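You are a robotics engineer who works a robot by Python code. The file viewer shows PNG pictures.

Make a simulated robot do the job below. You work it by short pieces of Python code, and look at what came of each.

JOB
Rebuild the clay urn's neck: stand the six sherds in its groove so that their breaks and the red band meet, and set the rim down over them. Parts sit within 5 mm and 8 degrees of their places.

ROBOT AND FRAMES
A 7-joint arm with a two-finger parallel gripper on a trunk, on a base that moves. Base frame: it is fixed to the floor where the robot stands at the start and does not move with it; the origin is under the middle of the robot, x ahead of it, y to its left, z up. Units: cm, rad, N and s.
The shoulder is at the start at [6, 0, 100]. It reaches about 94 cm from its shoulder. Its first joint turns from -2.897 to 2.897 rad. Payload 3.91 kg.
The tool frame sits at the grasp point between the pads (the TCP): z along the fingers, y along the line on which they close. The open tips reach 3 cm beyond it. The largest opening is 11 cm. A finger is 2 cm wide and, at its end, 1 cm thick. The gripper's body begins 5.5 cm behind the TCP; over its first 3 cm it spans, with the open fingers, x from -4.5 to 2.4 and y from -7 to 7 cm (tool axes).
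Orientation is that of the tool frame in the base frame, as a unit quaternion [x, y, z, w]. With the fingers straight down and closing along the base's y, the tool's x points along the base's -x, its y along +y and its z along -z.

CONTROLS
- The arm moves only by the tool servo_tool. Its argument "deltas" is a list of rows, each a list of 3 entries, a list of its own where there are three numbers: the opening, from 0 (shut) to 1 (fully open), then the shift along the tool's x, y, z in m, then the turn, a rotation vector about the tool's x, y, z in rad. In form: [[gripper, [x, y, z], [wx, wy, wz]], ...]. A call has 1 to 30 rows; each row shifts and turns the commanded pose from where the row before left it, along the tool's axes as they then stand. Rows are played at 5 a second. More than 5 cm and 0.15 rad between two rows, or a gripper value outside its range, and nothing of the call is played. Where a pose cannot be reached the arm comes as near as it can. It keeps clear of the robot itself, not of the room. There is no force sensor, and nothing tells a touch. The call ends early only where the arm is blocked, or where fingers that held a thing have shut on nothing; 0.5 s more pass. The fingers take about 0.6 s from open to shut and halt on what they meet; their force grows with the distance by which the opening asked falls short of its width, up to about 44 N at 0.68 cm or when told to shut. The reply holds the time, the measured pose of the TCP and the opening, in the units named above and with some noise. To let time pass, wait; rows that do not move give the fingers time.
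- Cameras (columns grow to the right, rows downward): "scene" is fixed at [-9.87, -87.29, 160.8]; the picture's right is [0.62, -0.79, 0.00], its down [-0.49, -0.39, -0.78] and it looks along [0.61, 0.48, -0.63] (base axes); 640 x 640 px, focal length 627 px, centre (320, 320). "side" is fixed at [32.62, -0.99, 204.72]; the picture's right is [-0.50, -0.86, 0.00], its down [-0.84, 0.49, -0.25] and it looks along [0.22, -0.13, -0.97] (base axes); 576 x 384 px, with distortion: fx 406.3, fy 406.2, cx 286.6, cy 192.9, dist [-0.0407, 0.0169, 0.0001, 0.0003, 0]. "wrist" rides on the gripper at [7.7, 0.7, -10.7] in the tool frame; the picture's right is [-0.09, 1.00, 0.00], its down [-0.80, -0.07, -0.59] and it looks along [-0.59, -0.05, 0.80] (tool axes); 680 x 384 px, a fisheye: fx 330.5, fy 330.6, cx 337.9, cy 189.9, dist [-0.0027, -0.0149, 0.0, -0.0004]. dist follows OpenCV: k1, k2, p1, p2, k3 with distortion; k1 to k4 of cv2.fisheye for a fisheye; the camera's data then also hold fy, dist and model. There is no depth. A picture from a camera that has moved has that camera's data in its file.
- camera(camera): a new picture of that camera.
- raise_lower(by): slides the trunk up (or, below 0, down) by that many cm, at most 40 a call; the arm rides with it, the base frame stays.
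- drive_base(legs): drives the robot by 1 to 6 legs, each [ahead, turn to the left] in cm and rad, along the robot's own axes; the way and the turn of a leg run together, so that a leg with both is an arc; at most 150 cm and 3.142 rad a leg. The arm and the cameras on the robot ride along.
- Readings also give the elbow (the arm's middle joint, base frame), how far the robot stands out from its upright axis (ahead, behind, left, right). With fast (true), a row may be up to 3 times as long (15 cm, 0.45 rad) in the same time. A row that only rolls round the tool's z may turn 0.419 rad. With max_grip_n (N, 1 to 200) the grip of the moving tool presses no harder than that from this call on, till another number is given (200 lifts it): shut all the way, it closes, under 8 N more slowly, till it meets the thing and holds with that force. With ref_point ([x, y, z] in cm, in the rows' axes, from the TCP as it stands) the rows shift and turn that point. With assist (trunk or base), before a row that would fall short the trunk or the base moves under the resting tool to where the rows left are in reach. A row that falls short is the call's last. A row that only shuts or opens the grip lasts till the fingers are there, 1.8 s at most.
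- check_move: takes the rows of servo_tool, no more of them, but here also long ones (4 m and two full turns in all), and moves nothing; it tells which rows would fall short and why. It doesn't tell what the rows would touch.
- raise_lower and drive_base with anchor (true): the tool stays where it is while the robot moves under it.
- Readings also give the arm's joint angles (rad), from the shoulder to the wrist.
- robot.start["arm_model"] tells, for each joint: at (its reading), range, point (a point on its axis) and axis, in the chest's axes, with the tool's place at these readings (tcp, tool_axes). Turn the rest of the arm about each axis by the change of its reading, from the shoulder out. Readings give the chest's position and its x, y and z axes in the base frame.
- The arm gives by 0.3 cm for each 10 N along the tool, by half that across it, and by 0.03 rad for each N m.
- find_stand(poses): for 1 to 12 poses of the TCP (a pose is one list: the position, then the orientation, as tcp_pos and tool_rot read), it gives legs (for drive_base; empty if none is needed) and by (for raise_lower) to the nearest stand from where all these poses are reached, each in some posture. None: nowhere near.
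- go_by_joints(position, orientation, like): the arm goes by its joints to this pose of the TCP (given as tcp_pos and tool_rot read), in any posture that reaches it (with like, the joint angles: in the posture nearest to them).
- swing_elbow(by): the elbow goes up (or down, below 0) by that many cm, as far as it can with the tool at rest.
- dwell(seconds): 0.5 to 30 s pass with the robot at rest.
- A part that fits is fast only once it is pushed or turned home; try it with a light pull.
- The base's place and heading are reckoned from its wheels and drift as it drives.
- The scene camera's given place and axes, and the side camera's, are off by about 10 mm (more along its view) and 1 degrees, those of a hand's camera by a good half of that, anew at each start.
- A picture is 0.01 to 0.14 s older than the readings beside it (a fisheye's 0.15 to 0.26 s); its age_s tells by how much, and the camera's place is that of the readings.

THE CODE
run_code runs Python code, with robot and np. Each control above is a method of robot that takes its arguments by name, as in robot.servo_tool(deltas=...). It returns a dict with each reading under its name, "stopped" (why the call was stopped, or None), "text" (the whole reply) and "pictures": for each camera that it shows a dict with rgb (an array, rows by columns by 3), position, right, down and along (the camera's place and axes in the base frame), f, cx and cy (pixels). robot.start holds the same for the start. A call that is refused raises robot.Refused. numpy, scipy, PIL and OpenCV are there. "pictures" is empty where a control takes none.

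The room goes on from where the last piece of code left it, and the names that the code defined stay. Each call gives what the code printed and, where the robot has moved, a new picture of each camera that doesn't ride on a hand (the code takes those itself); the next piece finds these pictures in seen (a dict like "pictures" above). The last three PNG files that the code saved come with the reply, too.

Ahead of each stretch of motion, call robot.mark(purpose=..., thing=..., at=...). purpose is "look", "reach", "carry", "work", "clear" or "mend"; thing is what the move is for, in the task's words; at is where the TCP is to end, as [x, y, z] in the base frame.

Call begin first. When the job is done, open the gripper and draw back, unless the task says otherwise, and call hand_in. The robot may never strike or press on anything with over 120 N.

Request:
begin()

```text
The code runs in /workdir/runs/start0.
time: 0.0
tcp_pos: [0.68, -41.7, 113.08]
tool_rot: [0.0, 1.0, 0.0, -0.001]
finger_gap: 10.99
joint angles: [1.735, 0.089, 0.04, 1.702, -0.005, 1.351, -1.693]
elbow: [4.88, -7.24, 137.69]
trunk travel left (down, up): [-44.5, 16.5]
robot x, y, heading: [0.28, -0.21, -0.002]
stands out: [25.0, 25.0, 25.8, 48.8]
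chest position: [-0.07, 0.03, 99.98]
chest axes: [[1.0, 0.0, 0.0], [0.0, 1.0, 0.0], [0.0, 0.0, 1.0]]
at 0 s; pictures: scene, side
```

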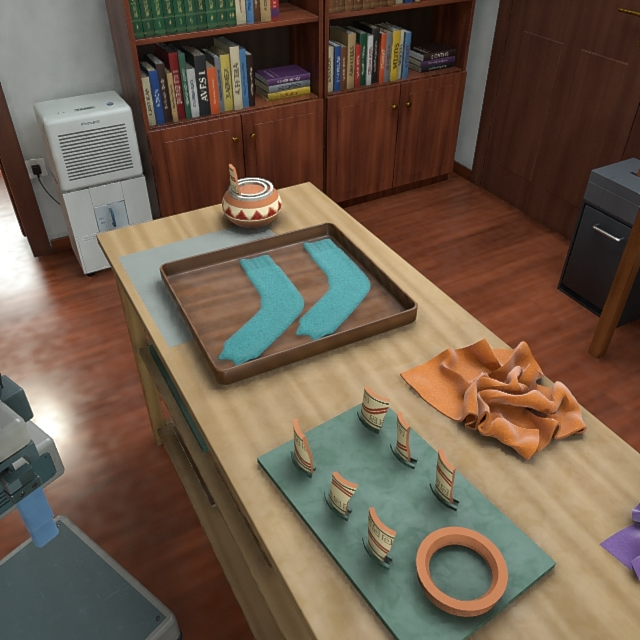

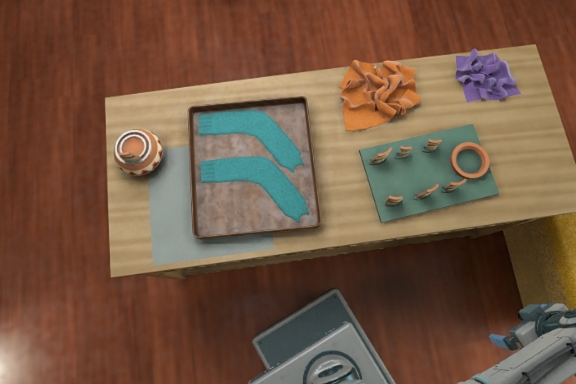

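```python
import cv2, json
from PIL import Image
S=robot.start
print({k:(v if k not in('pictures',) else list(v.keys())) for k,v in S.items()})
for k,p in S['pictures'].items():
    print(k,{a:b for a,b in p.items() if a!='rgb'})
def crop(img,box,s,name):
    im=Image.fromarray(img).crop(box); im=im.resize((int(im.width*s),int(im.height*s)),Image.LANCZOS); im.save(name)
sc=S['pictures']['scene']['rgb']; sd=S['pictures']['side']['rgb']
crop(sc,(250,370,570,640),4,'a.png')
crop(sc,(200,140,310,250),8,'b.png')
crop(sd,(350,110,510,230),7,'c.png')
```

```text
{'stopped': None, 'text': 'time: 0.0\ntcp_pos: [0.68, -41.7, 113.08]\ntool_rot: [0.0, 1.0, 0.0, -0.001]\nfinger_gap: 10.99\njoint angles: [1.735, 0.089, 0.04, 1.702, -0.005, 1.351, -1.693]\nelbow: [4.88, -7.24, 137.69]\ntrunk travel left (down, up): [-44.5, 16.5]\nrobot x, y, heading: [0.28, -0.21, -0.002]\nstands out: [25.0, 25.0, 25.8, 48.8]\nchest position: [-0.07, 0.03, 99.98]\nchest axes: [[1.0, 0.0, 0.0], [0.0, 1.0, 0.0], [0.0, 0.0, 1.0]]', 'time': 0.0, 'tcp_pos': [0.68, -41.7, 113.08], 'tool_rot': [0.0, 1.0, 0.0, -0.001], 'finger_gap': 10.99, 'joint angles': [1.735, 0.089, 0.04, 1.702, -0.005, 1.351, -1.693], 'elbow': [4.88, -7.24, 137.69], 'trunk travel left (down, up)': [-44.5, 16.5], 'robot x, y, heading': [0.28, -0.21, -0.002], 'stands out': [25.0, 25.0, 25.8, 48.8], 'chest position': [-0.07, 0.03, 99.98], 'chest axes': [[1.0, 0.0, 0.0], [0.0, 1.0, 0.0], [0.0, 0.0, 1.0]], 'pictures': ['scene', 'wrist', 'side'], 'arm_model': {'at': [1.73416, 0.08901, 0.04067, 1.70205, -0.00541, 1.35071, -1.69245], 'range': [[-2.86234, 2.86234], [-1.46608, 2.05949], [-2.56563, 2.56563], [0.03491, 2.56563], [-2.86234, 2.86234], [-2.00713, 2.00713], [-3.00197, 3.00197]], 'point': [[6.0, 0.0, -15.99], [6.0, 0.0, 0.01], [5.84, -1.0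, 11.36], [5.0, -7.06, 37.52], [3.55, -18.73, 38.76], [0.73, -41.78, 33.57], [0.72, -41.78, 26.57]], 'axis': [[0.0, 0.0, -1.0], [0.9867, -0.1626, 0.0], [-0.0144, -0.0877, 0.996], [0.9925, -0.1224, 0.0036], [-0.1187, -0.9686, -0.2184], [0.9926, -0.1212, -0.0017], [-0.0017, 0.0003, -1.0]], 'slides': [False, False, False, False, False, False, False], 'tcp': [0.69, -41.78, 13.07], 'tool_axes': [[-1.0, -0.0001, 0.0017], [-0.0001, 1.0, 0.0003], [-0.0017, 0.0003, -1.0]]}}
scene {'position': array([ -9.87, -87.29, 160.8 ]), 'right': array([ 0.6164, -0.7874,  0.    ]), 'down': array([-0.4929, -0.3859, -0.7798]), 'along': array([ 0.6141,  0.4807, -0.626 ]), 'f': 627.2, 'cx': 320.0, 'cy': 320.0, 'age_s': 0.042}
wrist {'position': array([ -6.89, -41.25, 123.83]), 'right': array([ 8.750e-02,  9.961e-01, -1.000e-04]), 'down': array([ 0.8024, -0.0704,  0.5926]), 'along': array([ 0.5903, -0.052 , -0.8055]), 'f': 330.5, 'cx': 337.9, 'cy': 189.9, 'fy': 330.6, 'dist': array([-0.0027, -0.0149,  0.    , -0.0004]), 'model': 'fisheye', 'age_s': 0.24}
side {'position': array([ 32.62,  -0.99, 204.72]), 'right': array([-0.5023, -0.8647,  0.    ]), 'down': array([-0.837 ,  0.4862, -0.251 ]), 'along': array([ 0.217 , -0.1261, -0.968 ]), 'f': 406.3, 'cx': 286.6, 'cy': 192.9, 'fy': 406.2, 'dist': array([-0.0407,  0.0169,  0.0001,  0.0003,  0.    ]), 'model': 'radial', 'age_s': 0.05}
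at 0 s; pictures: a.png, b.png, c.png
```

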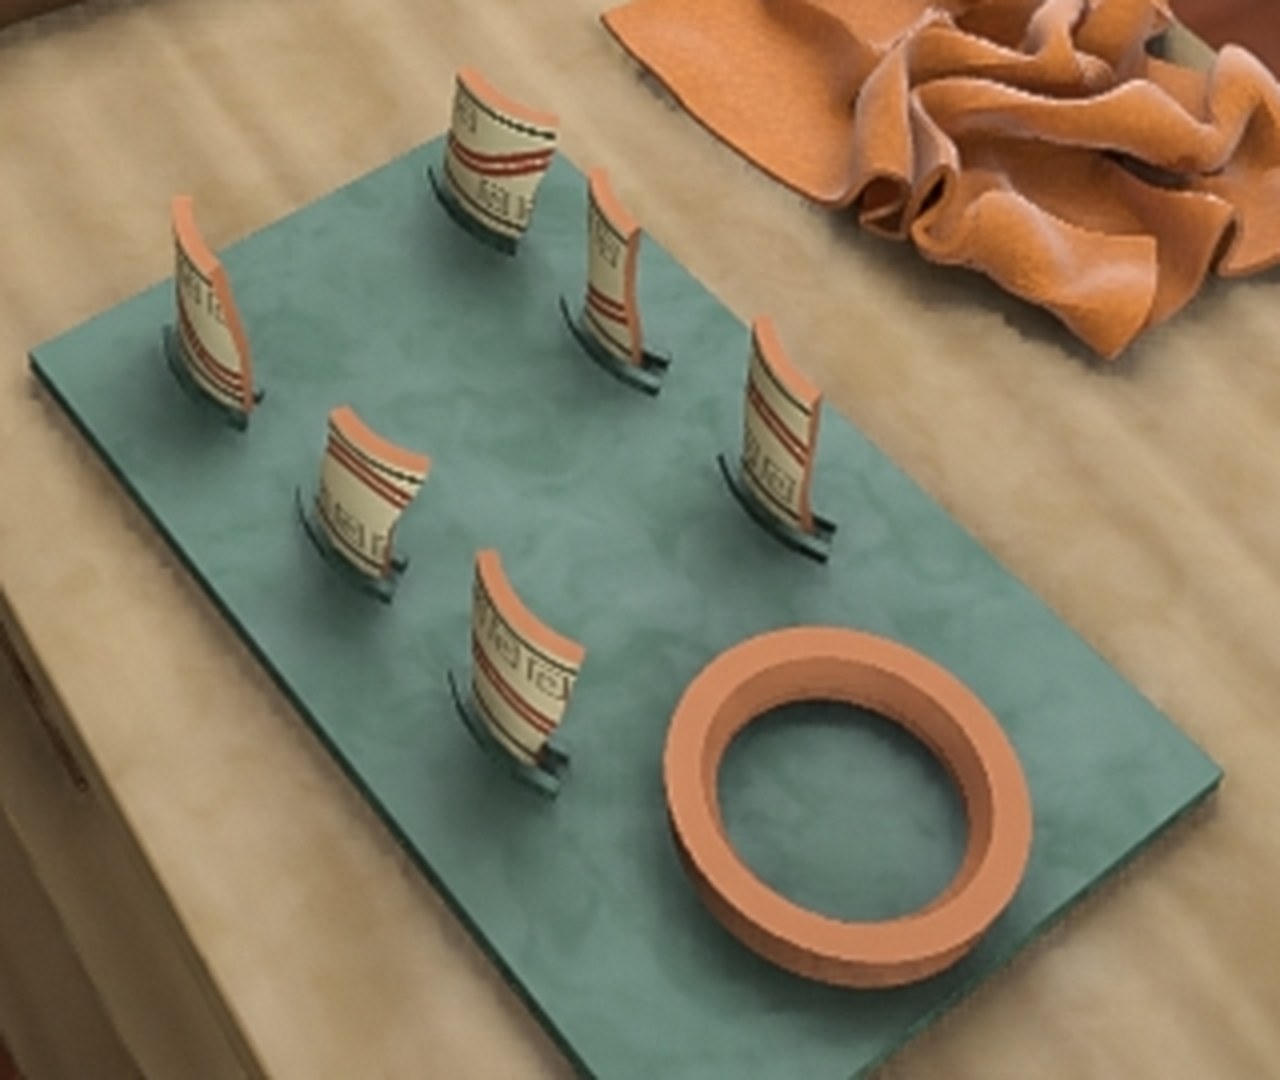

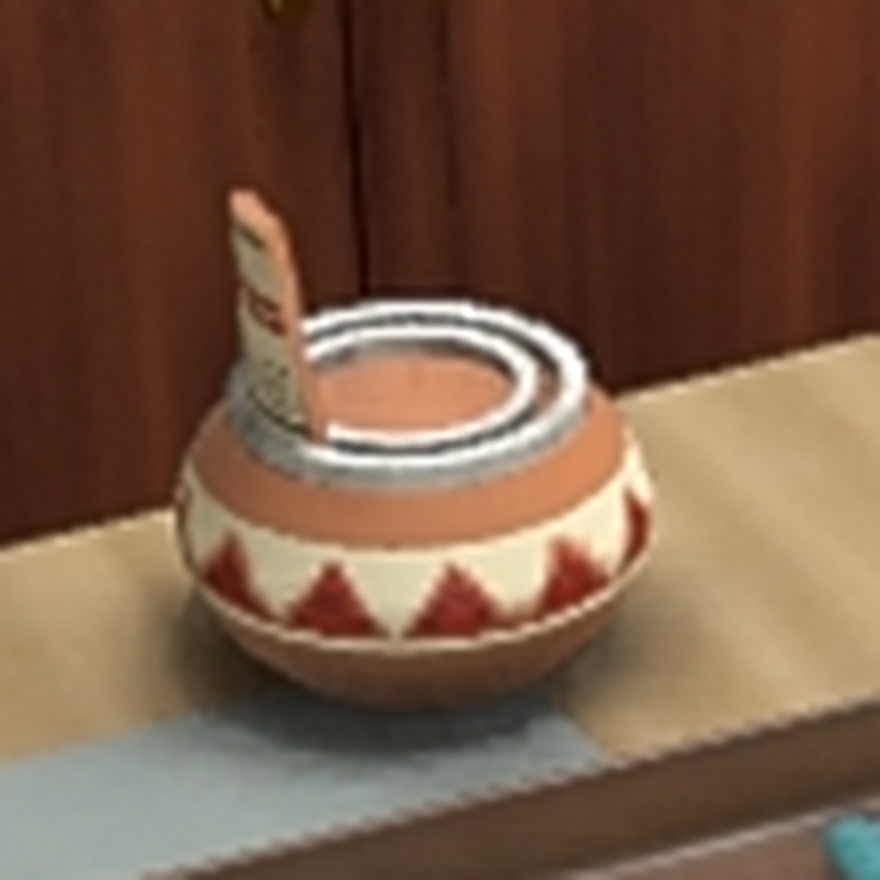

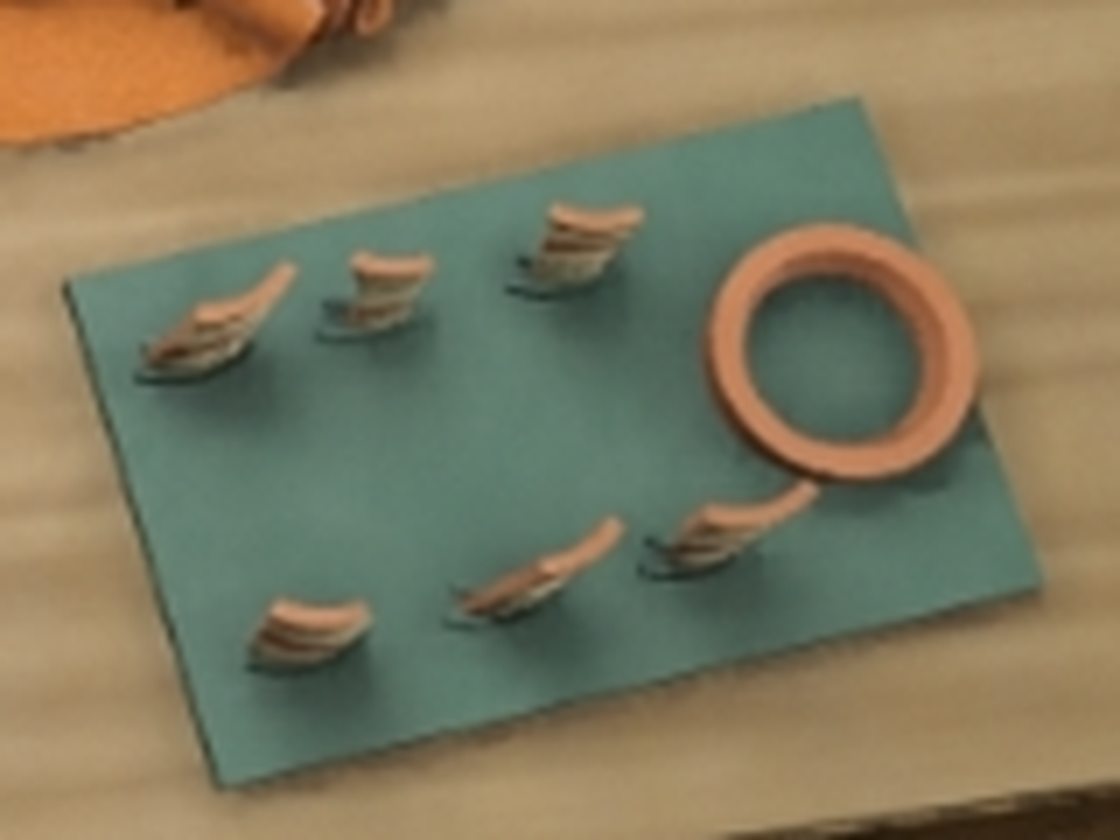

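```python
from scipy.spatial.transform import Rotation as Rot
from scipy.optimize import least_squares
def camR(p): return np.array([p['right'],p['down'],p['along']],float).T
def Kof(p): return np.array([[p['f'],0,p['cx']],[0,p.get('fy',p['f']),p['cy']],[0,0,1.]])
def ray(p,uv):
    uv=np.array(uv,float).reshape(-1,1,2)
    m=p.get('model')
    if m=='fisheye': n=cv2.fisheye.undistortPoints(uv,Kof(p),np.array(p['dist'],float))
    elif m=='radial': n=cv2.undistortPoints(uv,Kof(p),np.array(p['dist'],float))
    else: n=cv2.undistortPoints(uv,Kof(p),None)
    n=n.reshape(-1,2); d=np.c_[n,np.ones(len(n))]@camR(p).T
    return d/np.linalg.norm(d,axis=1,keepdims=True)
def proj(p,X):
    X=np.array(X,float).reshape(-1,3); c=(X-np.array(p['position']))@camR(p)
    m=p.get('model'); x=c[:,0]/c[:,2]; y=c[:,1]/c[:,2]
    if m=='fisheye':
        r=np.hypot(c[:,0],c[:,1]); th=np.arctan2(r,c[:,2]); k=p['dist']
        td=th*(1+k[0]*th**2+k[1]*th**4+k[2]*th**6+k[3]*th**8)
        x=c[:,0]/np.maximum(r,1e-9)*td; y=c[:,1]/np.maximum(r,1e-9)*td
    elif m=='radial':
        k1,k2,p1,p2,k3=p['dist']; r2=x*x+y*y; g=1+k1*r2+k2*r2**2+k3*r2**3
        x,y=x*g+2*p1*x*y+p2*(r2+2*x*x), y*g+p1*(r2+2*y*y)+2*p2*x*y
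    return np.c_[p['f']*x+p['cx'],p.get('fy',p['f'])*y+p['cy']]
def onz(p,uv,z):
    d=ray(p,uv); o=np.array(p['position']); return o+d*((z-o[2])/d[:,2:3])
def tri(obs):
    A=np.zeros((3,3));b=np.zeros(3);L=[]
    for p,uv in obs:
        d=ray(p,uv)[0];o=np.array(p['position']);M=np.eye(3)-np.outer(d,d);A+=M;b+=M@o;L.append((M,o))
    X=np.linalg.solve(A,b); return X,[round(float(np.linalg.norm(M@(X-o))),2) for M,o in L]
np.set_printoptions(precision=2,suppress=True,linewidth=150)
PS=S['pictures']['scene'];PD=S['pictures']['side']
A=lambda x,y:(250+x/4-.5,370+y/4-.5); C=lambda x,y:(350+x/7-.5,110+y/7-.5)
for n,a,b in [('tabNL',(97,233),(111,277)),('tabFL',(309,182),(105,97)),('matNL',A(30,355),C(222,788)),('matFR',A(1222,772),C(858,95)),('rim',A(848,792),C(843,350)),('urn',(252,187),(132,146)),
 ('s1',A(198,240),C(320,618)),('s2',A(378,445),C(585,552)),('s3',A(525,615),C(758,515)),('s4',A(505,103),C(248,302)),('s5',A(612,205),C(393,267)),('s6',A(785,365),C(597,220))]:
    print(n,*tri([(PS,a),(PD,b)]))
Image.fromarray(S['pictures']['wrist']['rgb']).resize((1360,768)).save('a.png')
crop(sd,(100,115,180,190),10,'b.png')
```

```text
tabNL [64.74 43.03 77.83] [0.4, 0.4]
tabFL [122.93  20.22  76.48] [0.53, 0.53]
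matNL [ 37.02 -38.24  77.84] [0.81, 0.81]
matFR [ 50.12 -84.42  76.93] [0.79, 0.79]
rim [ 39.69 -74.5   79.26] [0.79, 0.79]
urn [96.42 17.96 85.96] [0.31, 0.31]
s1 [ 41.01 -43.93  85.26] [0.6, 0.6]
s2 [ 37.52 -55.49  85.42] [0.73, 0.73]
s3 [ 35.15 -63.43  84.89] [0.63, 0.63]
s4 [ 54.73 -49.25  85.28] [0.57, 0.57]
s5 [ 52.82 -55.82  85.18] [0.64, 0.64]
s6 [ 50.1  -65.21  85.02] [0.62, 0.62]
at 0 s; pictures: a.png, b.png
```

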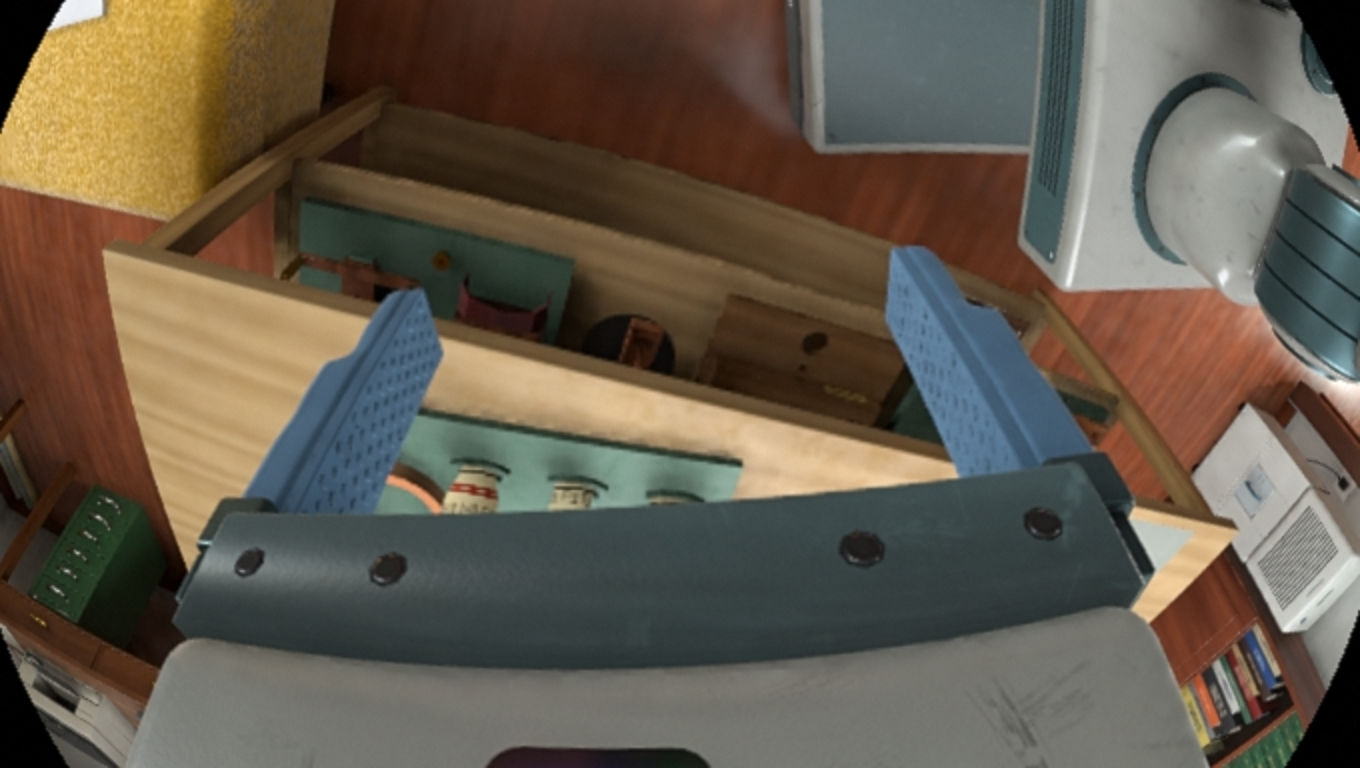

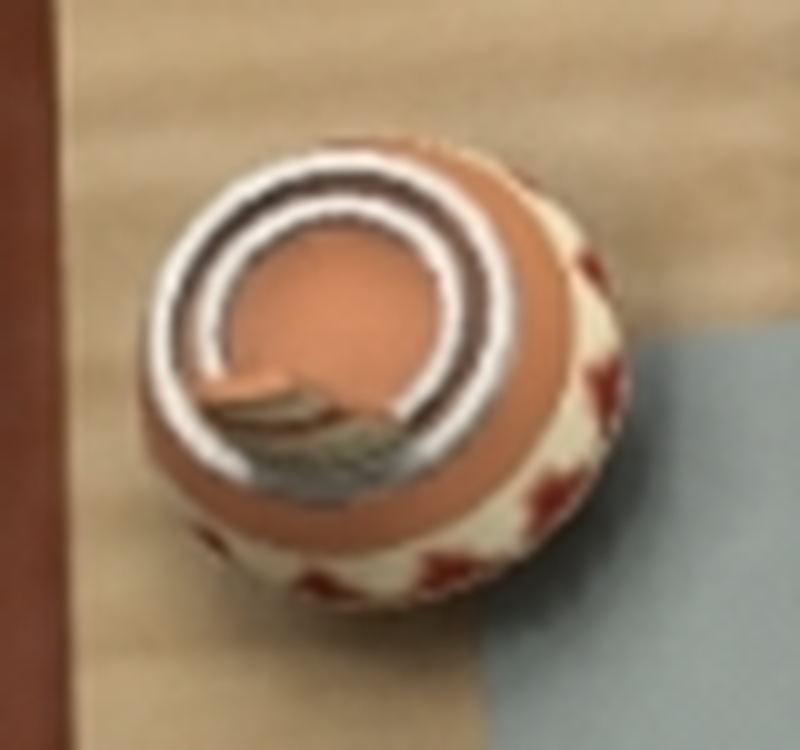

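```python
PW=S['pictures']['wrist']
e1=onz(PD,[(111,277),(575,213),(105,97),(536,44)],76.5);print(e1)
e2=onz(PS,[(97,233),(287,639),(309,182)],76.5);print(e2)
e3=onz(PW,[(52,125),(617,263)],76.5);print(e3)
for e in (e1,e2,e3):
    d=e[0]-e[1];print(np.arctan2(d[1],d[0]))
tt=np.array([0.365,0.931,0]);nn=np.array([0.931,-0.365,0])
NT=lambda X:np.c_[np.atleast_2d(X)@nn,np.atleast_2d(X)@tt,np.atleast_2d(X)[:,2]]
print(NT(e1),NT(e2),NT(e3))
print('legs',NT(onz(PW,[(192,44),(520,145)],0)),NT(onz(PS,[(158,447)],0)))
crop(sc,(0,330,300,640),4,'a.png')
crop(sd,(130,220,530,384),3.5,'b.png')
crop(PW['rgb'],(140,0,640,200),3,'c.png')
```

```text
[[  65.45   43.31   76.5 ]
 [   8.12  -95.84   76.5 ]
 [ 123.45   19.95   76.5 ]
 [  64.23 -125.17   76.5 ]]
[[ 65.55  45.25  76.5 ]
 [ 17.41 -60.43  76.5 ]
 [122.16  20.2   76.5 ]]
[[   5.82 -102.31   76.5 ]
 [  64.58   42.24   76.5 ]]
1.1800004997117943
1.14336517863036
-1.9568797613853053
[[ 45.12  64.21  76.5 ]
 [ 42.54 -86.27  76.5 ]
 [107.65  63.64  76.5 ]
 [105.49 -93.09  76.5 ]] [[ 44.51  66.06  76.5 ]
 [ 38.27 -49.9   76.5 ]
 [106.36  63.39  76.5 ]] [[ 42.76 -93.12  76.5 ]
 [ 44.7   62.9   76.5 ]]
legs [[ 44.12 -90.08   0.  ]
 [ 46.66  59.64   0.  ]] [[45.12 57.43  0.  ]]
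at 0 s; pictures: a.png, b.png, c.png
```

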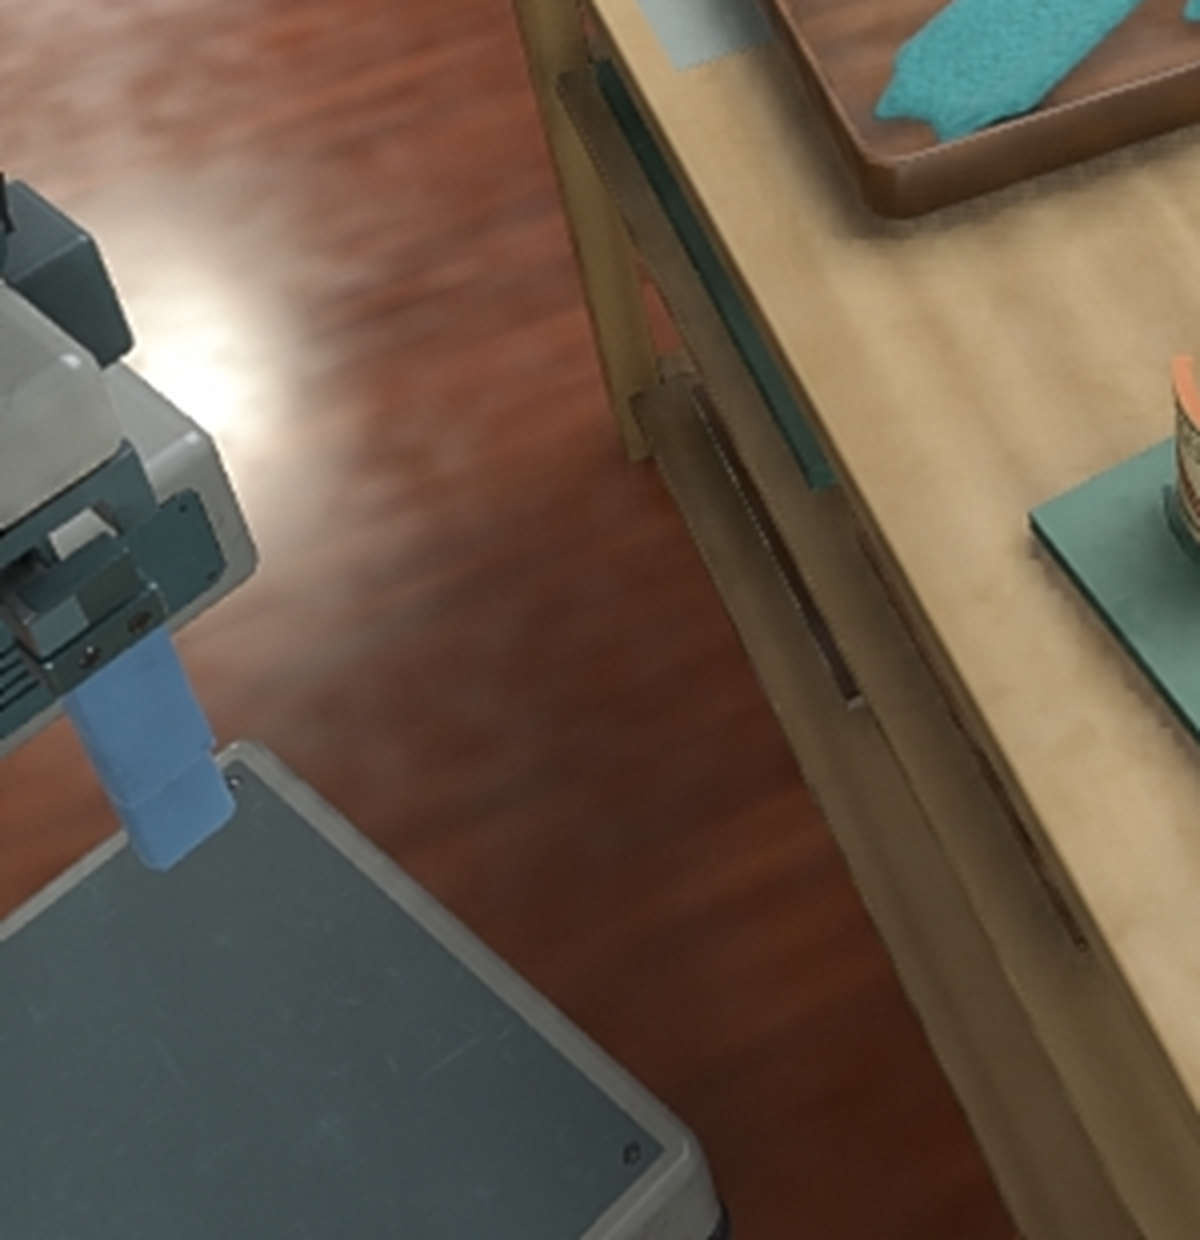

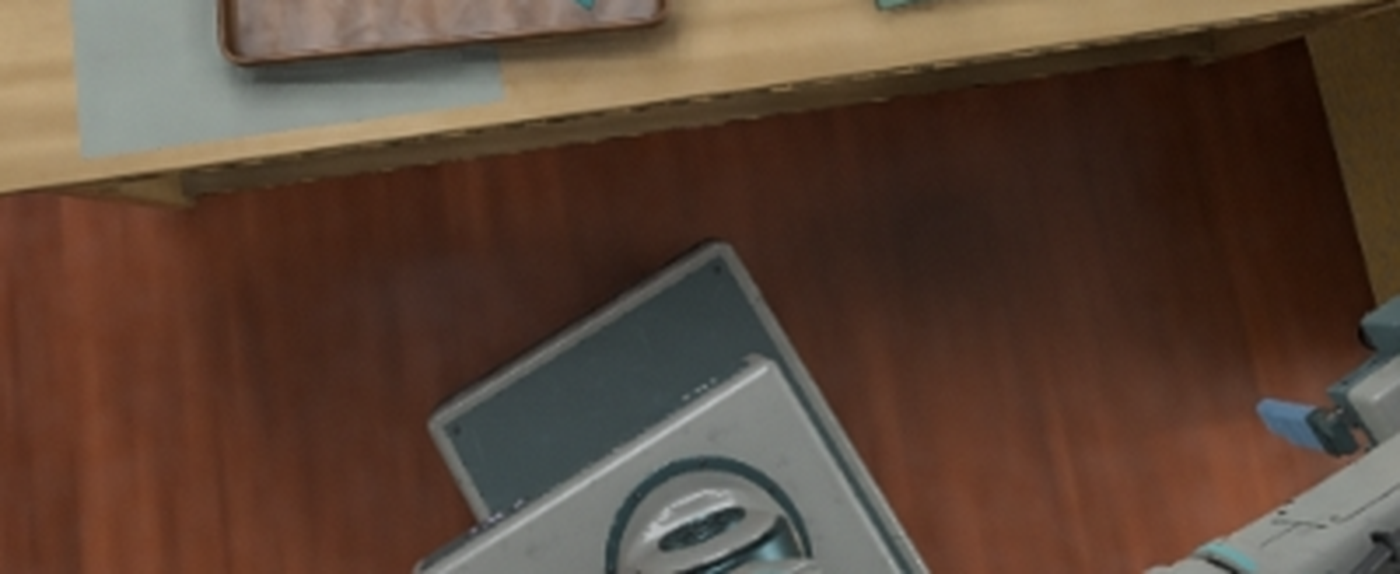

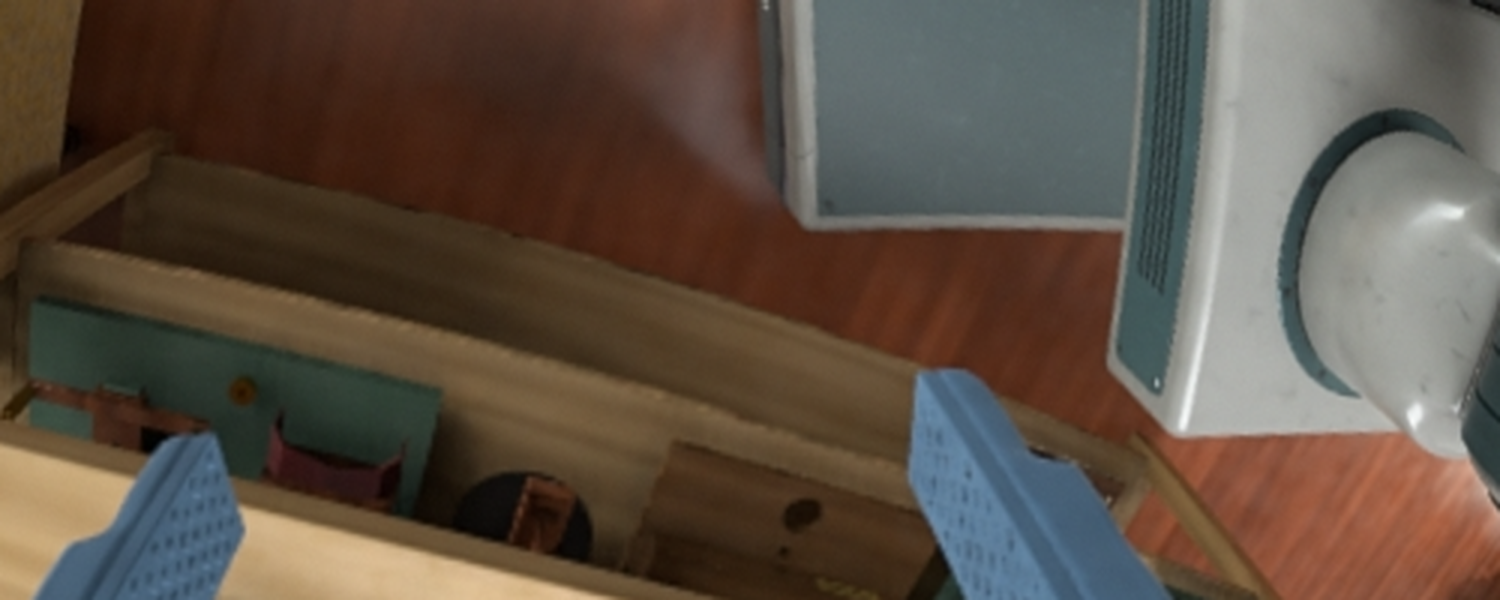

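```python
import time, pickle
def snap(cam='wrist',n=6):
    rs=[robot.camera(camera=cam) for _ in range(n)]
    ps=[r['pictures'][cam] for r in rs]
    p=dict(ps[-1]); p['img']=np.mean([q['rgb'].astype(np.float32) for q in ps],0); p['rgb']=p['img'].round().astype(np.uint8)
    for k in('position','right','down','along'): p[k]=np.mean([q[k] for q in ps],0)
    p['rs']=[{k:v for k,v in r.items() if k!='pictures'} for r in rs]
    p['pp']=np.array([q['position'] for q in ps])
    return p
t0=time.time()
W0=snap('wrist',8); SC0=snap('scene',8); SD0=snap('side',8)
print(time.time()-t0)
for r in W0['rs']: print(r['text'].replace('\n',' | '))
print(W0['pp'])
q=[0,1,0,0]
for d in (70,72,73,74):
    print(d,robot.find_stand(poses=[[6+d,0,90]+q])['text'])
crop(SC0['rgb'],(275,375,475,575),6,'a.png')
```

```text
8.027271747589111
taken
taken
taken
taken
taken
taken
taken
taken
[[ -6.89 -41.25 123.83]
 [ -6.89 -41.25 123.83]
 [ -6.89 -41.25 123.83]
 [ -6.89 -41.25 123.83]
 [ -6.89 -41.25 123.83]
 [ -6.89 -41.25 123.83]
 [ -6.89 -41.25 123.83]
 [ -6.89 -41.25 123.83]]
70 legs: [[0.0, 0.464], [16.77, 0.0], [0.0, -0.464]]
by: 0.0
72 legs: [[0.0, 0.464], [16.77, 0.0], [0.0, -0.464]]
by: 0.0
73 legs: [[0.0, 0.464], [16.77, 0.0], [0.0, -0.464]]
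by: 10.0
74 legs: [[0.0, 0.464], [16.77, 0.0], [0.0, -0.464]]
by: 10.0
at 0 s; pictures: scene, side, a.png
```

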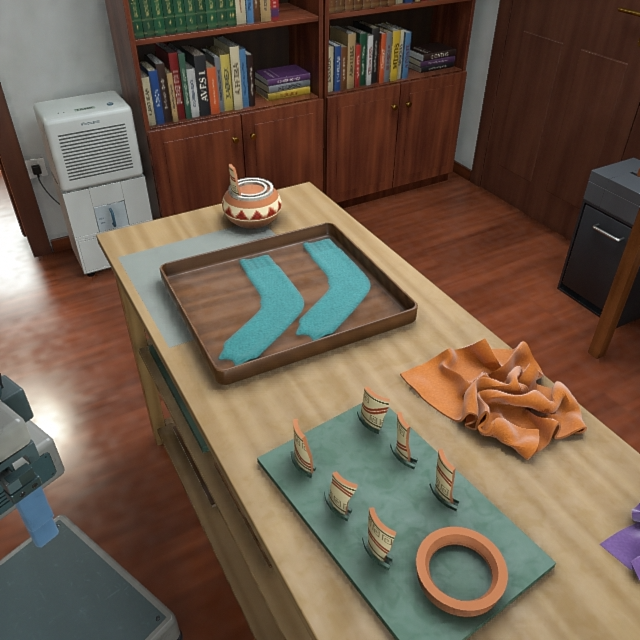

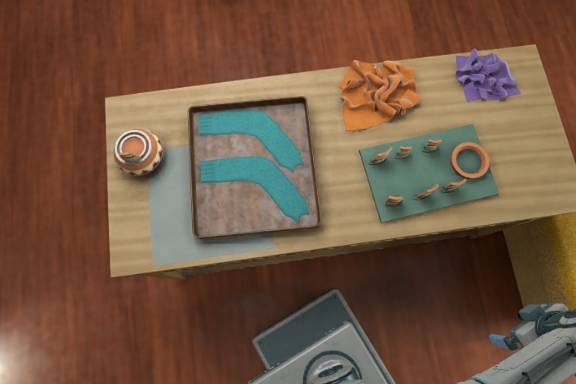

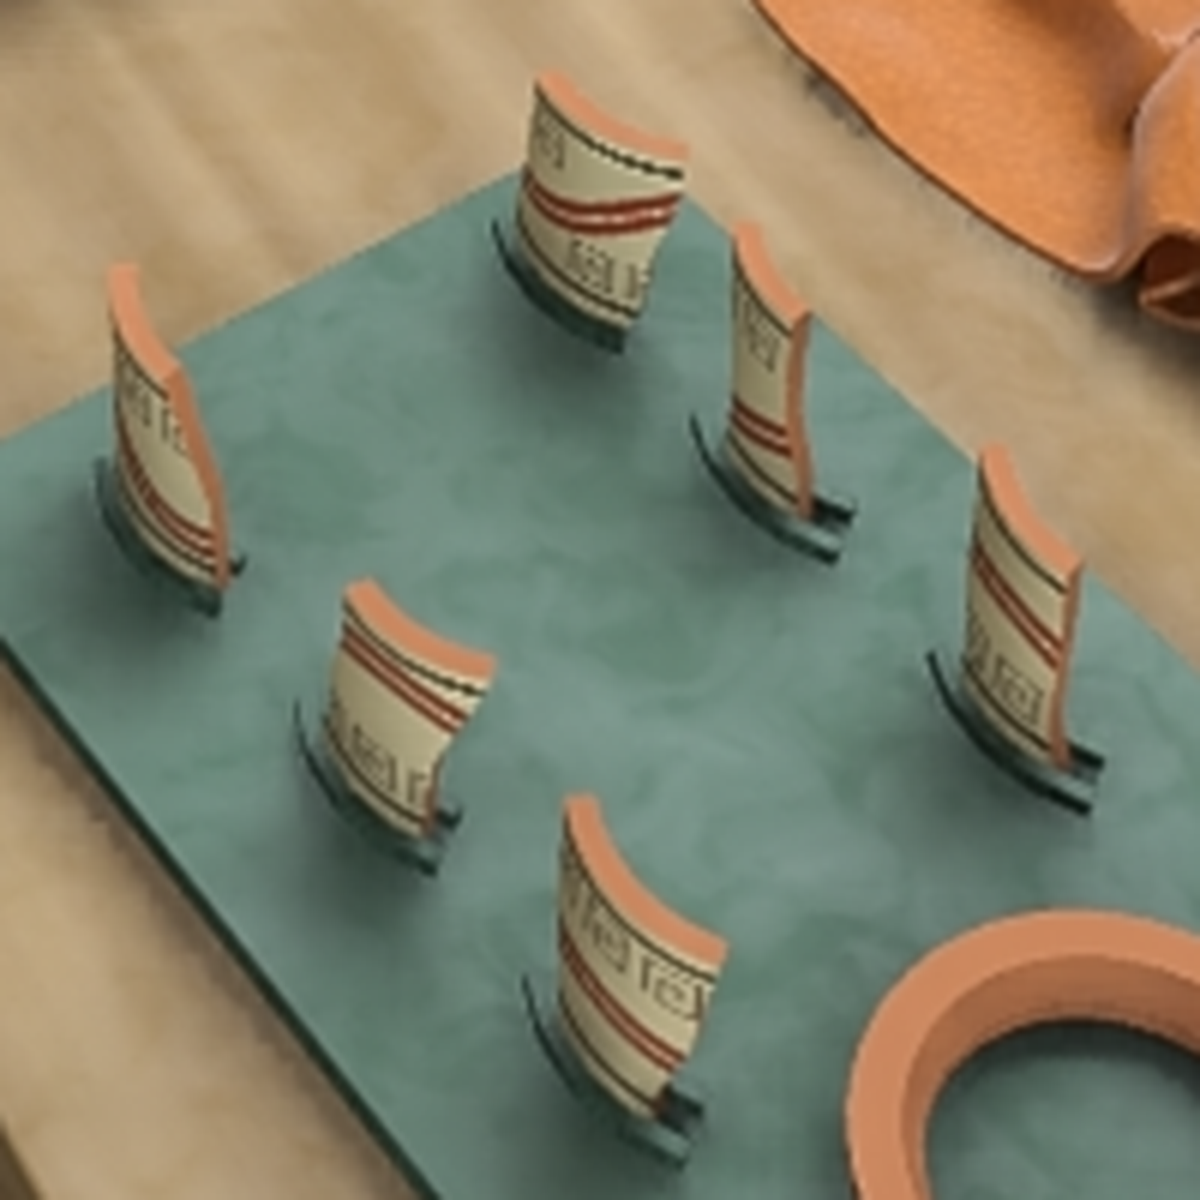

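```python
P=np.array(S['tcp_pos']);R=Rot.from_quat(S['tool_rot'])
for z in (80,90):
  for d in (66,68,70,71,72,73):
    dl=R.inv().apply(np.array([6,-d,z])-P)/100
    print(z,d,robot.check_move(deltas=[[1,dl.tolist(),[0,0,0]]])['text'].replace('\n',' | '))
am=S['arm_model'];pt=np.array(am['point'])
print(np.linalg.norm(pt[3]-pt[1]),np.linalg.norm(pt[5]-pt[3]))
print(W0['rs'][0])
print(NT(onz(PS,[(97,233),(300,612)],76.5)))
for z in (15,20,25,30): print(z,onz(PD,[(337,288),(252,340)],z),onz(PS,[(62,514),(175,615)],z))
```

```text
80 66 every row is in reach
80 68 every row is in reach
80 70 every row is in reach
80 71 every row is in reach
80 72 every row is in reach
80 73 every row is in reach
90 66 every row is in reach
90 68 every row is in reach
90 70 every row is in reach
90 71 every row is in reach
90 72 every row is in reach
90 73 would fall short: row 1 (row 1: the arm is stretched; short by 0.5 cm and 0.0 rad; the last pose is in reach with the trunk moved by 5.0 cm; with assist the robot looks for a place from which the rows are in reach)
38.181719447924294 35.20388898971248
{'stopped': None, 'text': 'taken', 'taken': ''}
[[ 44.51  66.06  76.5 ]
 [ 41.49 -47.63  76.5 ]]
15 [[ 24.87 -23.07  15.  ]
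 [ 24.62  21.39  15.  ]] [[ 25.11  27.92  15.  ]
 [ 25.34 -16.62  15.  ]]
20 [[ 25.08 -22.49  20.  ]
 [ 24.83  20.8   20.  ]] [[ 23.91  23.97  20.  ]
 [ 24.13 -19.04  20.  ]]
25 [[ 25.28 -21.9   25.  ]
 [ 25.04  20.21  25.  ]] [[ 22.71  20.01  25.  ]
 [ 22.93 -21.46  25.  ]]
30 [[ 25.48 -21.32  30.  ]
 [ 25.25  19.62  30.  ]] [[ 21.52  16.06  30.  ]
 [ 21.72 -23.89  30.  ]]
at 0 s; pictures: scene, side
```

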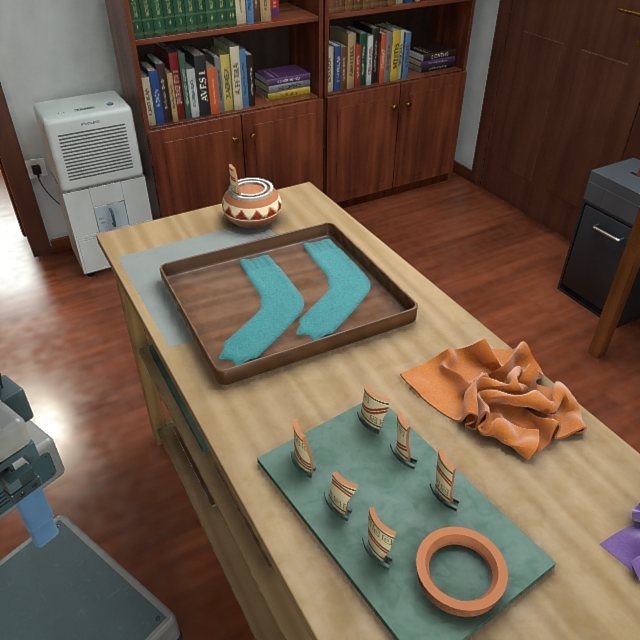

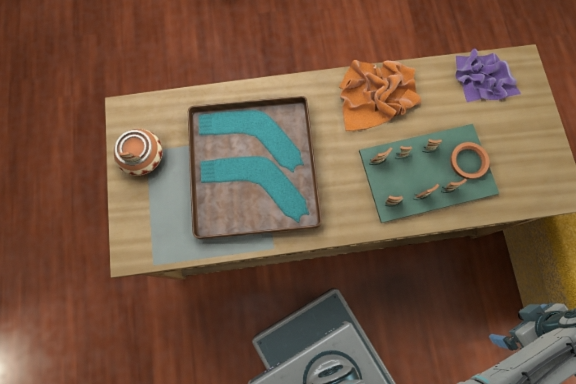

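```python
H0=1.181
tt=np.array([np.cos(H0),np.sin(H0),0]);nn=np.array([np.sin(H0),-np.cos(H0),0]);zz=np.array([0,0,1.])
XY=lambda n,t,z:n*nn+t*tt+z*zz
LOG=[]
def note(r):
    global last
    last=r; LOG.append({k:v for k,v in r.items() if k!='pictures'}); return r
robot.mark(purpose='reach',thing='sherds',at=XY(55.7,-15,113).tolist())
r=note(robot.drive_base(legs=[[17*(H0+0.22),H0+0.22],[-35,-0.22]]))
print(r['text']);print(r['pictures'].keys())
print(NT(np.array(r['chest position'])),NT(np.array(r['tcp_pos'])))
```

```text
time: 6.3
tcp_pos: [45.69, -36.12, 113.03]
tool_rot: [-0.556, 0.831, -0.001, -0.002]
finger_gap: 10.99
joint angles: [1.733, 0.089, 0.04, 1.703, -0.005, 1.349, -1.693]
elbow: [15.04, -18.79, 137.6]
trunk travel left (down, up): [-44.5, 16.5]
robot x, y, heading: [6.64, -20.77, 1.176]
stands out: [25.0, 25.2, 25.8, 48.8]
chest position: [6.77, -20.9, 99.97]
chest axes: [[0.3809, 0.9246, 0.0001], [-0.9246, 0.3809, 0.0], [0.0, -0.0001, 1.0]]
dict_keys([])
[[ 14.2  -16.76  99.97]] [[ 55.99 -16.05 113.03]]
at 6 s; pictures: scene, side
```

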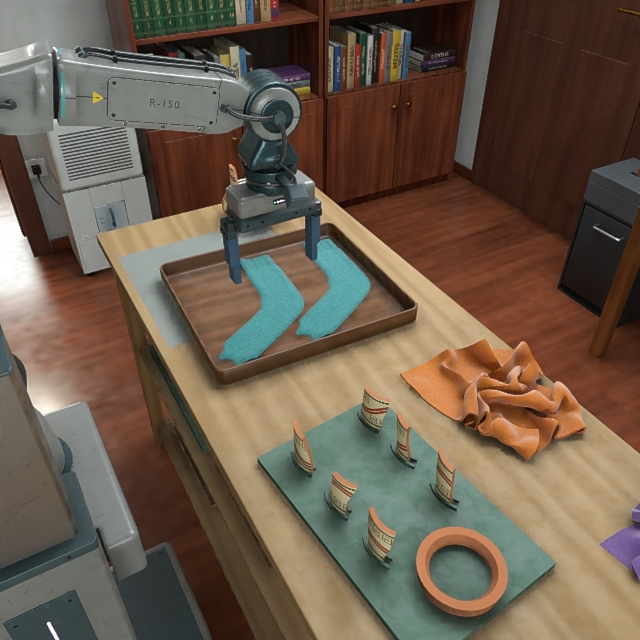

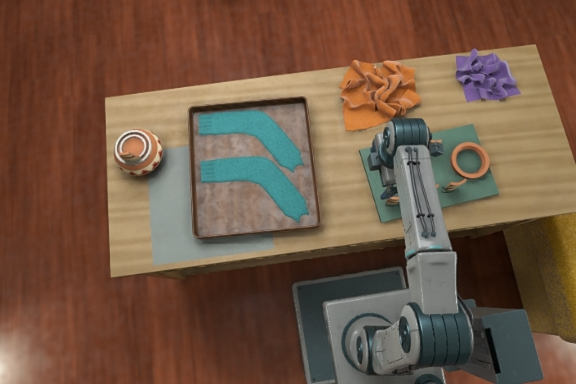

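```python
from scipy.spatial.transform import Slerp
from scipy.ndimage import gaussian_filter1d, map_coordinates
R0=Rot.from_quat([0,1,0,0])
def ori(psi,tilt=0.,roll=0.):
    # psi: heading of -tool x; tilt: fingers lean toward psi
    return Rot.from_euler('z',psi)*Rot.from_euler('x',roll)*Rot.from_euler('y',-tilt)*R0
def pose(r=None):
    r=r or last; return np.array(r['tcp_pos'],float),Rot.from_quat(r['tool_rot'])
GRIP=1.0
def plan(wps,grip=None,v=4.0,w=0.13,start=None,round_=1.0,gspan=(0,1),nmin=2):
    P0,Q0=start or pose(); Ps=[P0]+[np.array(p,float) for p,_ in wps]; Qs=[Q0]+[q for _,q in wps]
    vs=v if hasattr(v,'__len__') else [v]*len(wps)
    T=[0]
    for i in range(len(wps)):
        T.append(T[-1]+max(np.linalg.norm(Ps[i+1]-Ps[i])/vs[i],(Qs[i].inv()*Qs[i+1]).magnitude()/w,1e-3))
    T=np.array(T);n=max(nmin,int(np.ceil(T[-1]+1.2)))
    wt=np.ones(n); 
    if n>=3: wt[0]=wt[-1]=0.4
    s=np.r_[0,np.cumsum(wt)];s=np.clip(s/s[-1]*T[-1],0,T[-1])
    Pi=np.array([np.interp(s,T,np.array(Ps)[:,k]) for k in range(3)]).T
    Qi=Slerp(T,Rot.concatenate(Qs))(s)
    if round_ and len(wps)>1:
        for _ in range(int(round_)): Pi[1:-1]=0.5*Pi[1:-1]+0.25*(Pi[:-2]+Pi[2:])
    g1=GRIP if grip is None else grip; rows=[]
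    for i in range(n):
        f=np.clip(((i+1)/n-gspan[0])/(gspan[1]-gspan[0]),0,1)
        rows.append([float(GRIP+(g1-GRIP)*f),(Qi[i].inv().apply(Pi[i+1]-Pi[i])/100).tolist(),(Qi[i].inv()*Qi[i+1]).as_rotvec().tolist()])
    return rows
def play(rows,check=True,**kw):
    global GRIP
    for i in range(0,len(rows),30):
        rr=rows[i:i+30]
        if check:
            c=robot.check_move(deltas=rr)['text']
            if 'every row' not in c: raise Exception(c)
        r=note(robot.servo_tool(deltas=rr,**kw)); GRIP=rr[-1][0]
        if r['stopped']: print('STOPPED',r['stopped']);break
    return r
def brief(r=None):
    r=r or last;P,Q=pose(r);x=Q.apply([-1,0,0])
    print('t',r['time'],'P',P,'nt',NT(P)[0],'psi %.3f'%np.arctan2(x[1],x[0]),'zax',np.round(Q.apply([0,0,1]),4).tolist(),'gap',r['finger_gap'],'J',r['joint angles'],'chest',NT(np.array(r['chest position']))[0],r['stopped'])
Pq,Qq=pose(S)
CT0=Qq.inv().apply(PW['position']-Pq); CR0=Qq.inv().as_matrix()@camR(PW); print(CT0,CR0.T)
def wcam(P,Q,ct=None,cr=None):
    ct=CT0 if ct is None else ct; cr=CR0 if cr is None else cr
    p={k:PW[k] for k in('f','fy','cx','cy','dist','model')};M=Q.as_matrix()@cr
    p.update(position=P+Q.apply(ct),right=M[:,0],down=M[:,1],along=M[:,2]);return p
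tops=np.array([[41.01,-43.93,85.2],[37.52,-55.49,85.2],[35.15,-63.43,85.2],[54.73,-49.25,85.2],[52.82,-55.82,85.2],[50.1,-65.21,85.2]])
print(NT(tops))
def preview(P,Q):
    im=PW['rgb'].copy();c=wcam(P,Q)
    for T in tops:
        uv=proj(c,[T+2.3*tt,T-2.3*tt,T-2.3*tt-7.5*zz,T+2.3*tt-7.5*zz]);cv2.polylines(im,[uv.round().astype(np.int32)],True,(255,0,0),1)
    return im
pn=H0-np.pi/2
ims=[preview(XY(51,-27,93),ori(pn-0.15,0.4)),preview(XY(53,-41,92),ori(pn,0.4)),preview(XY(64,-34,92),ori(pn,0.3)),preview(XY(56,-34,94),ori(pn,0.4))]
Image.fromarray(np.vstack([np.hstack(ims[:2]),np.hstack(ims[2:])])).save('a.png')
W1=snap('wrist',3);W1['r']=LOG[-1]; Image.fromarray(W1['rgb']).resize((1360,768)).save('b.png')
```

```text
[  7.59   0.45 -10.73] [[-0.09  1.   -0.  ]
 [-0.8  -0.07 -0.59]
 [-0.59 -0.05  0.8 ]]
[[ 54.63 -25.05  85.2 ]
 [ 55.79 -37.07  85.2 ]
 [ 56.62 -45.31  85.2 ]
 [ 69.34 -24.76  85.2 ]
 [ 70.07 -31.56  85.2 ]
 [ 71.12 -41.28  85.2 ]]
at 6 s; pictures: a.png, b.png
```

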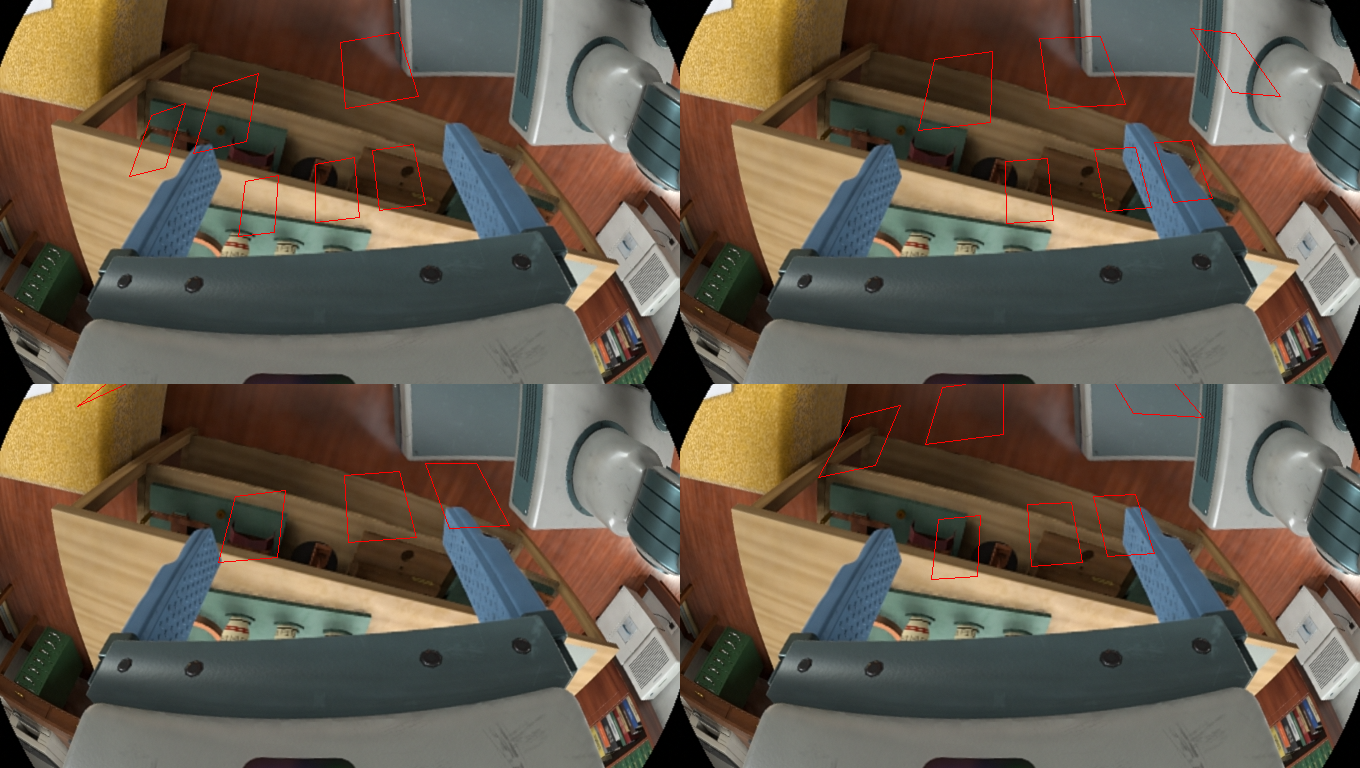

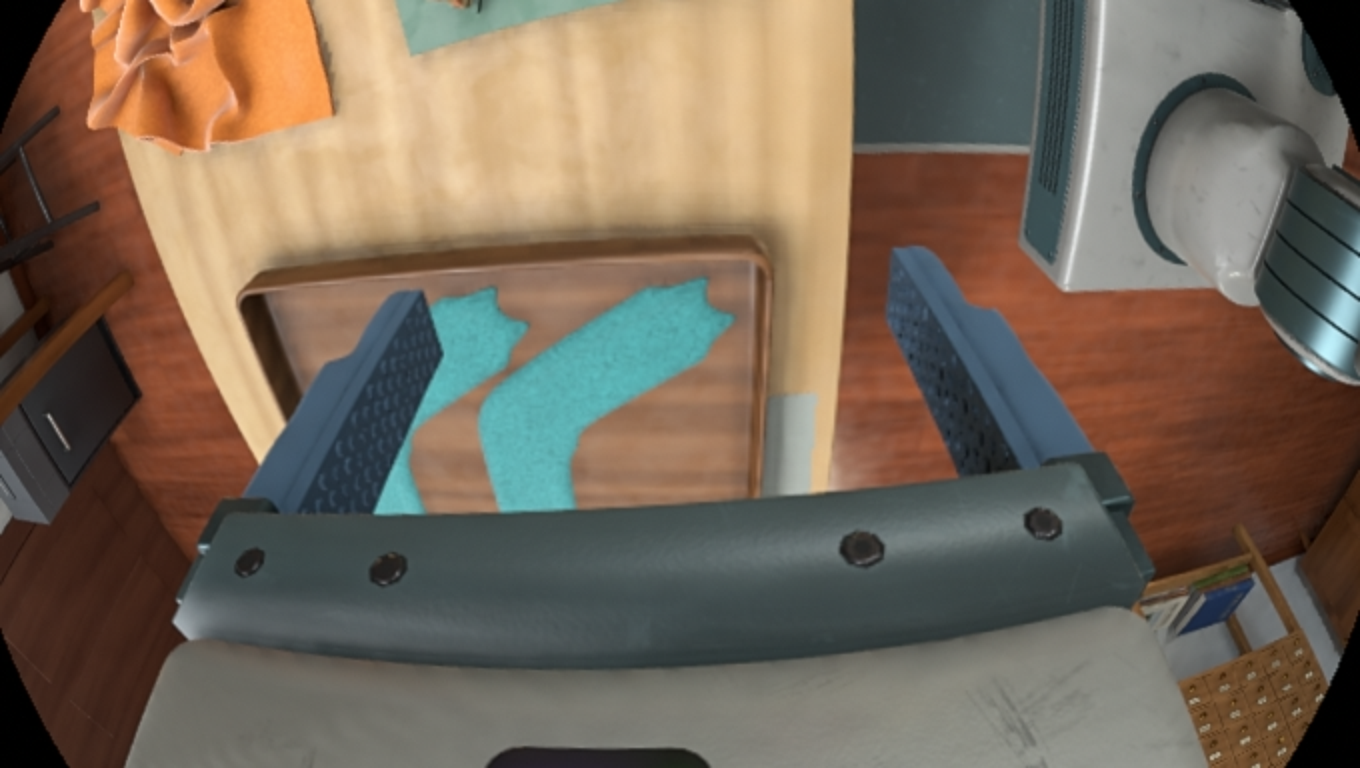

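```python
Pq,Qq=pose(); print(Qq.inv().apply(W1['position']-Pq), Rot.from_matrix(CR0.T@Qq.inv().as_matrix()@camR(W1)).as_rotvec()*1000)
V={}
def shot(name,n=5,show='a.png'):
    time.sleep(0.6)
    p=snap('wrist',n);p['r']=LOG[-1];V[name]=p
    Pq,Qq=pose(); print(name,'ct',Qq.inv().apply(p['position']-Pq),'dr(mrad)',Rot.from_matrix(CR0.T@Qq.inv().as_matrix()@camR(p)).as_rotvec()*1000,'spread',np.ptp(p['pp'],axis=0))
    if show: Image.fromarray(p['rgb']).resize((1360,768),Image.LANCZOS).save(show)
    return p
T=XY(51,-27,93)
robot.mark(purpose='look',thing='sherds',at=T.tolist())
play(plan([(T,ori(pn-0.15,0.4))]));brief();shot('L1')
```

```text
[  7.75   0.55 -10.76] [-3.19  0.31 -0.27]
t 9.7 P [ 36.86 -44.35  92.8 ] nt [ 50.95 -27.02  92.8 ] psi -0.540 zax [0.3343, -0.196, -0.9219] gap 10.99 J [1.864, 0.126, -0.201, 2.365, 0.529, 0.316, -0.817] chest [ 14.2  -16.76  99.97] None
L1 ct [  7.57   0.63 -10.77] dr(mrad) [ 0.05 -0.51  0.1 ] spread [0. 0. 0.]
at 10 s; pictures: scene, side, a.png
```

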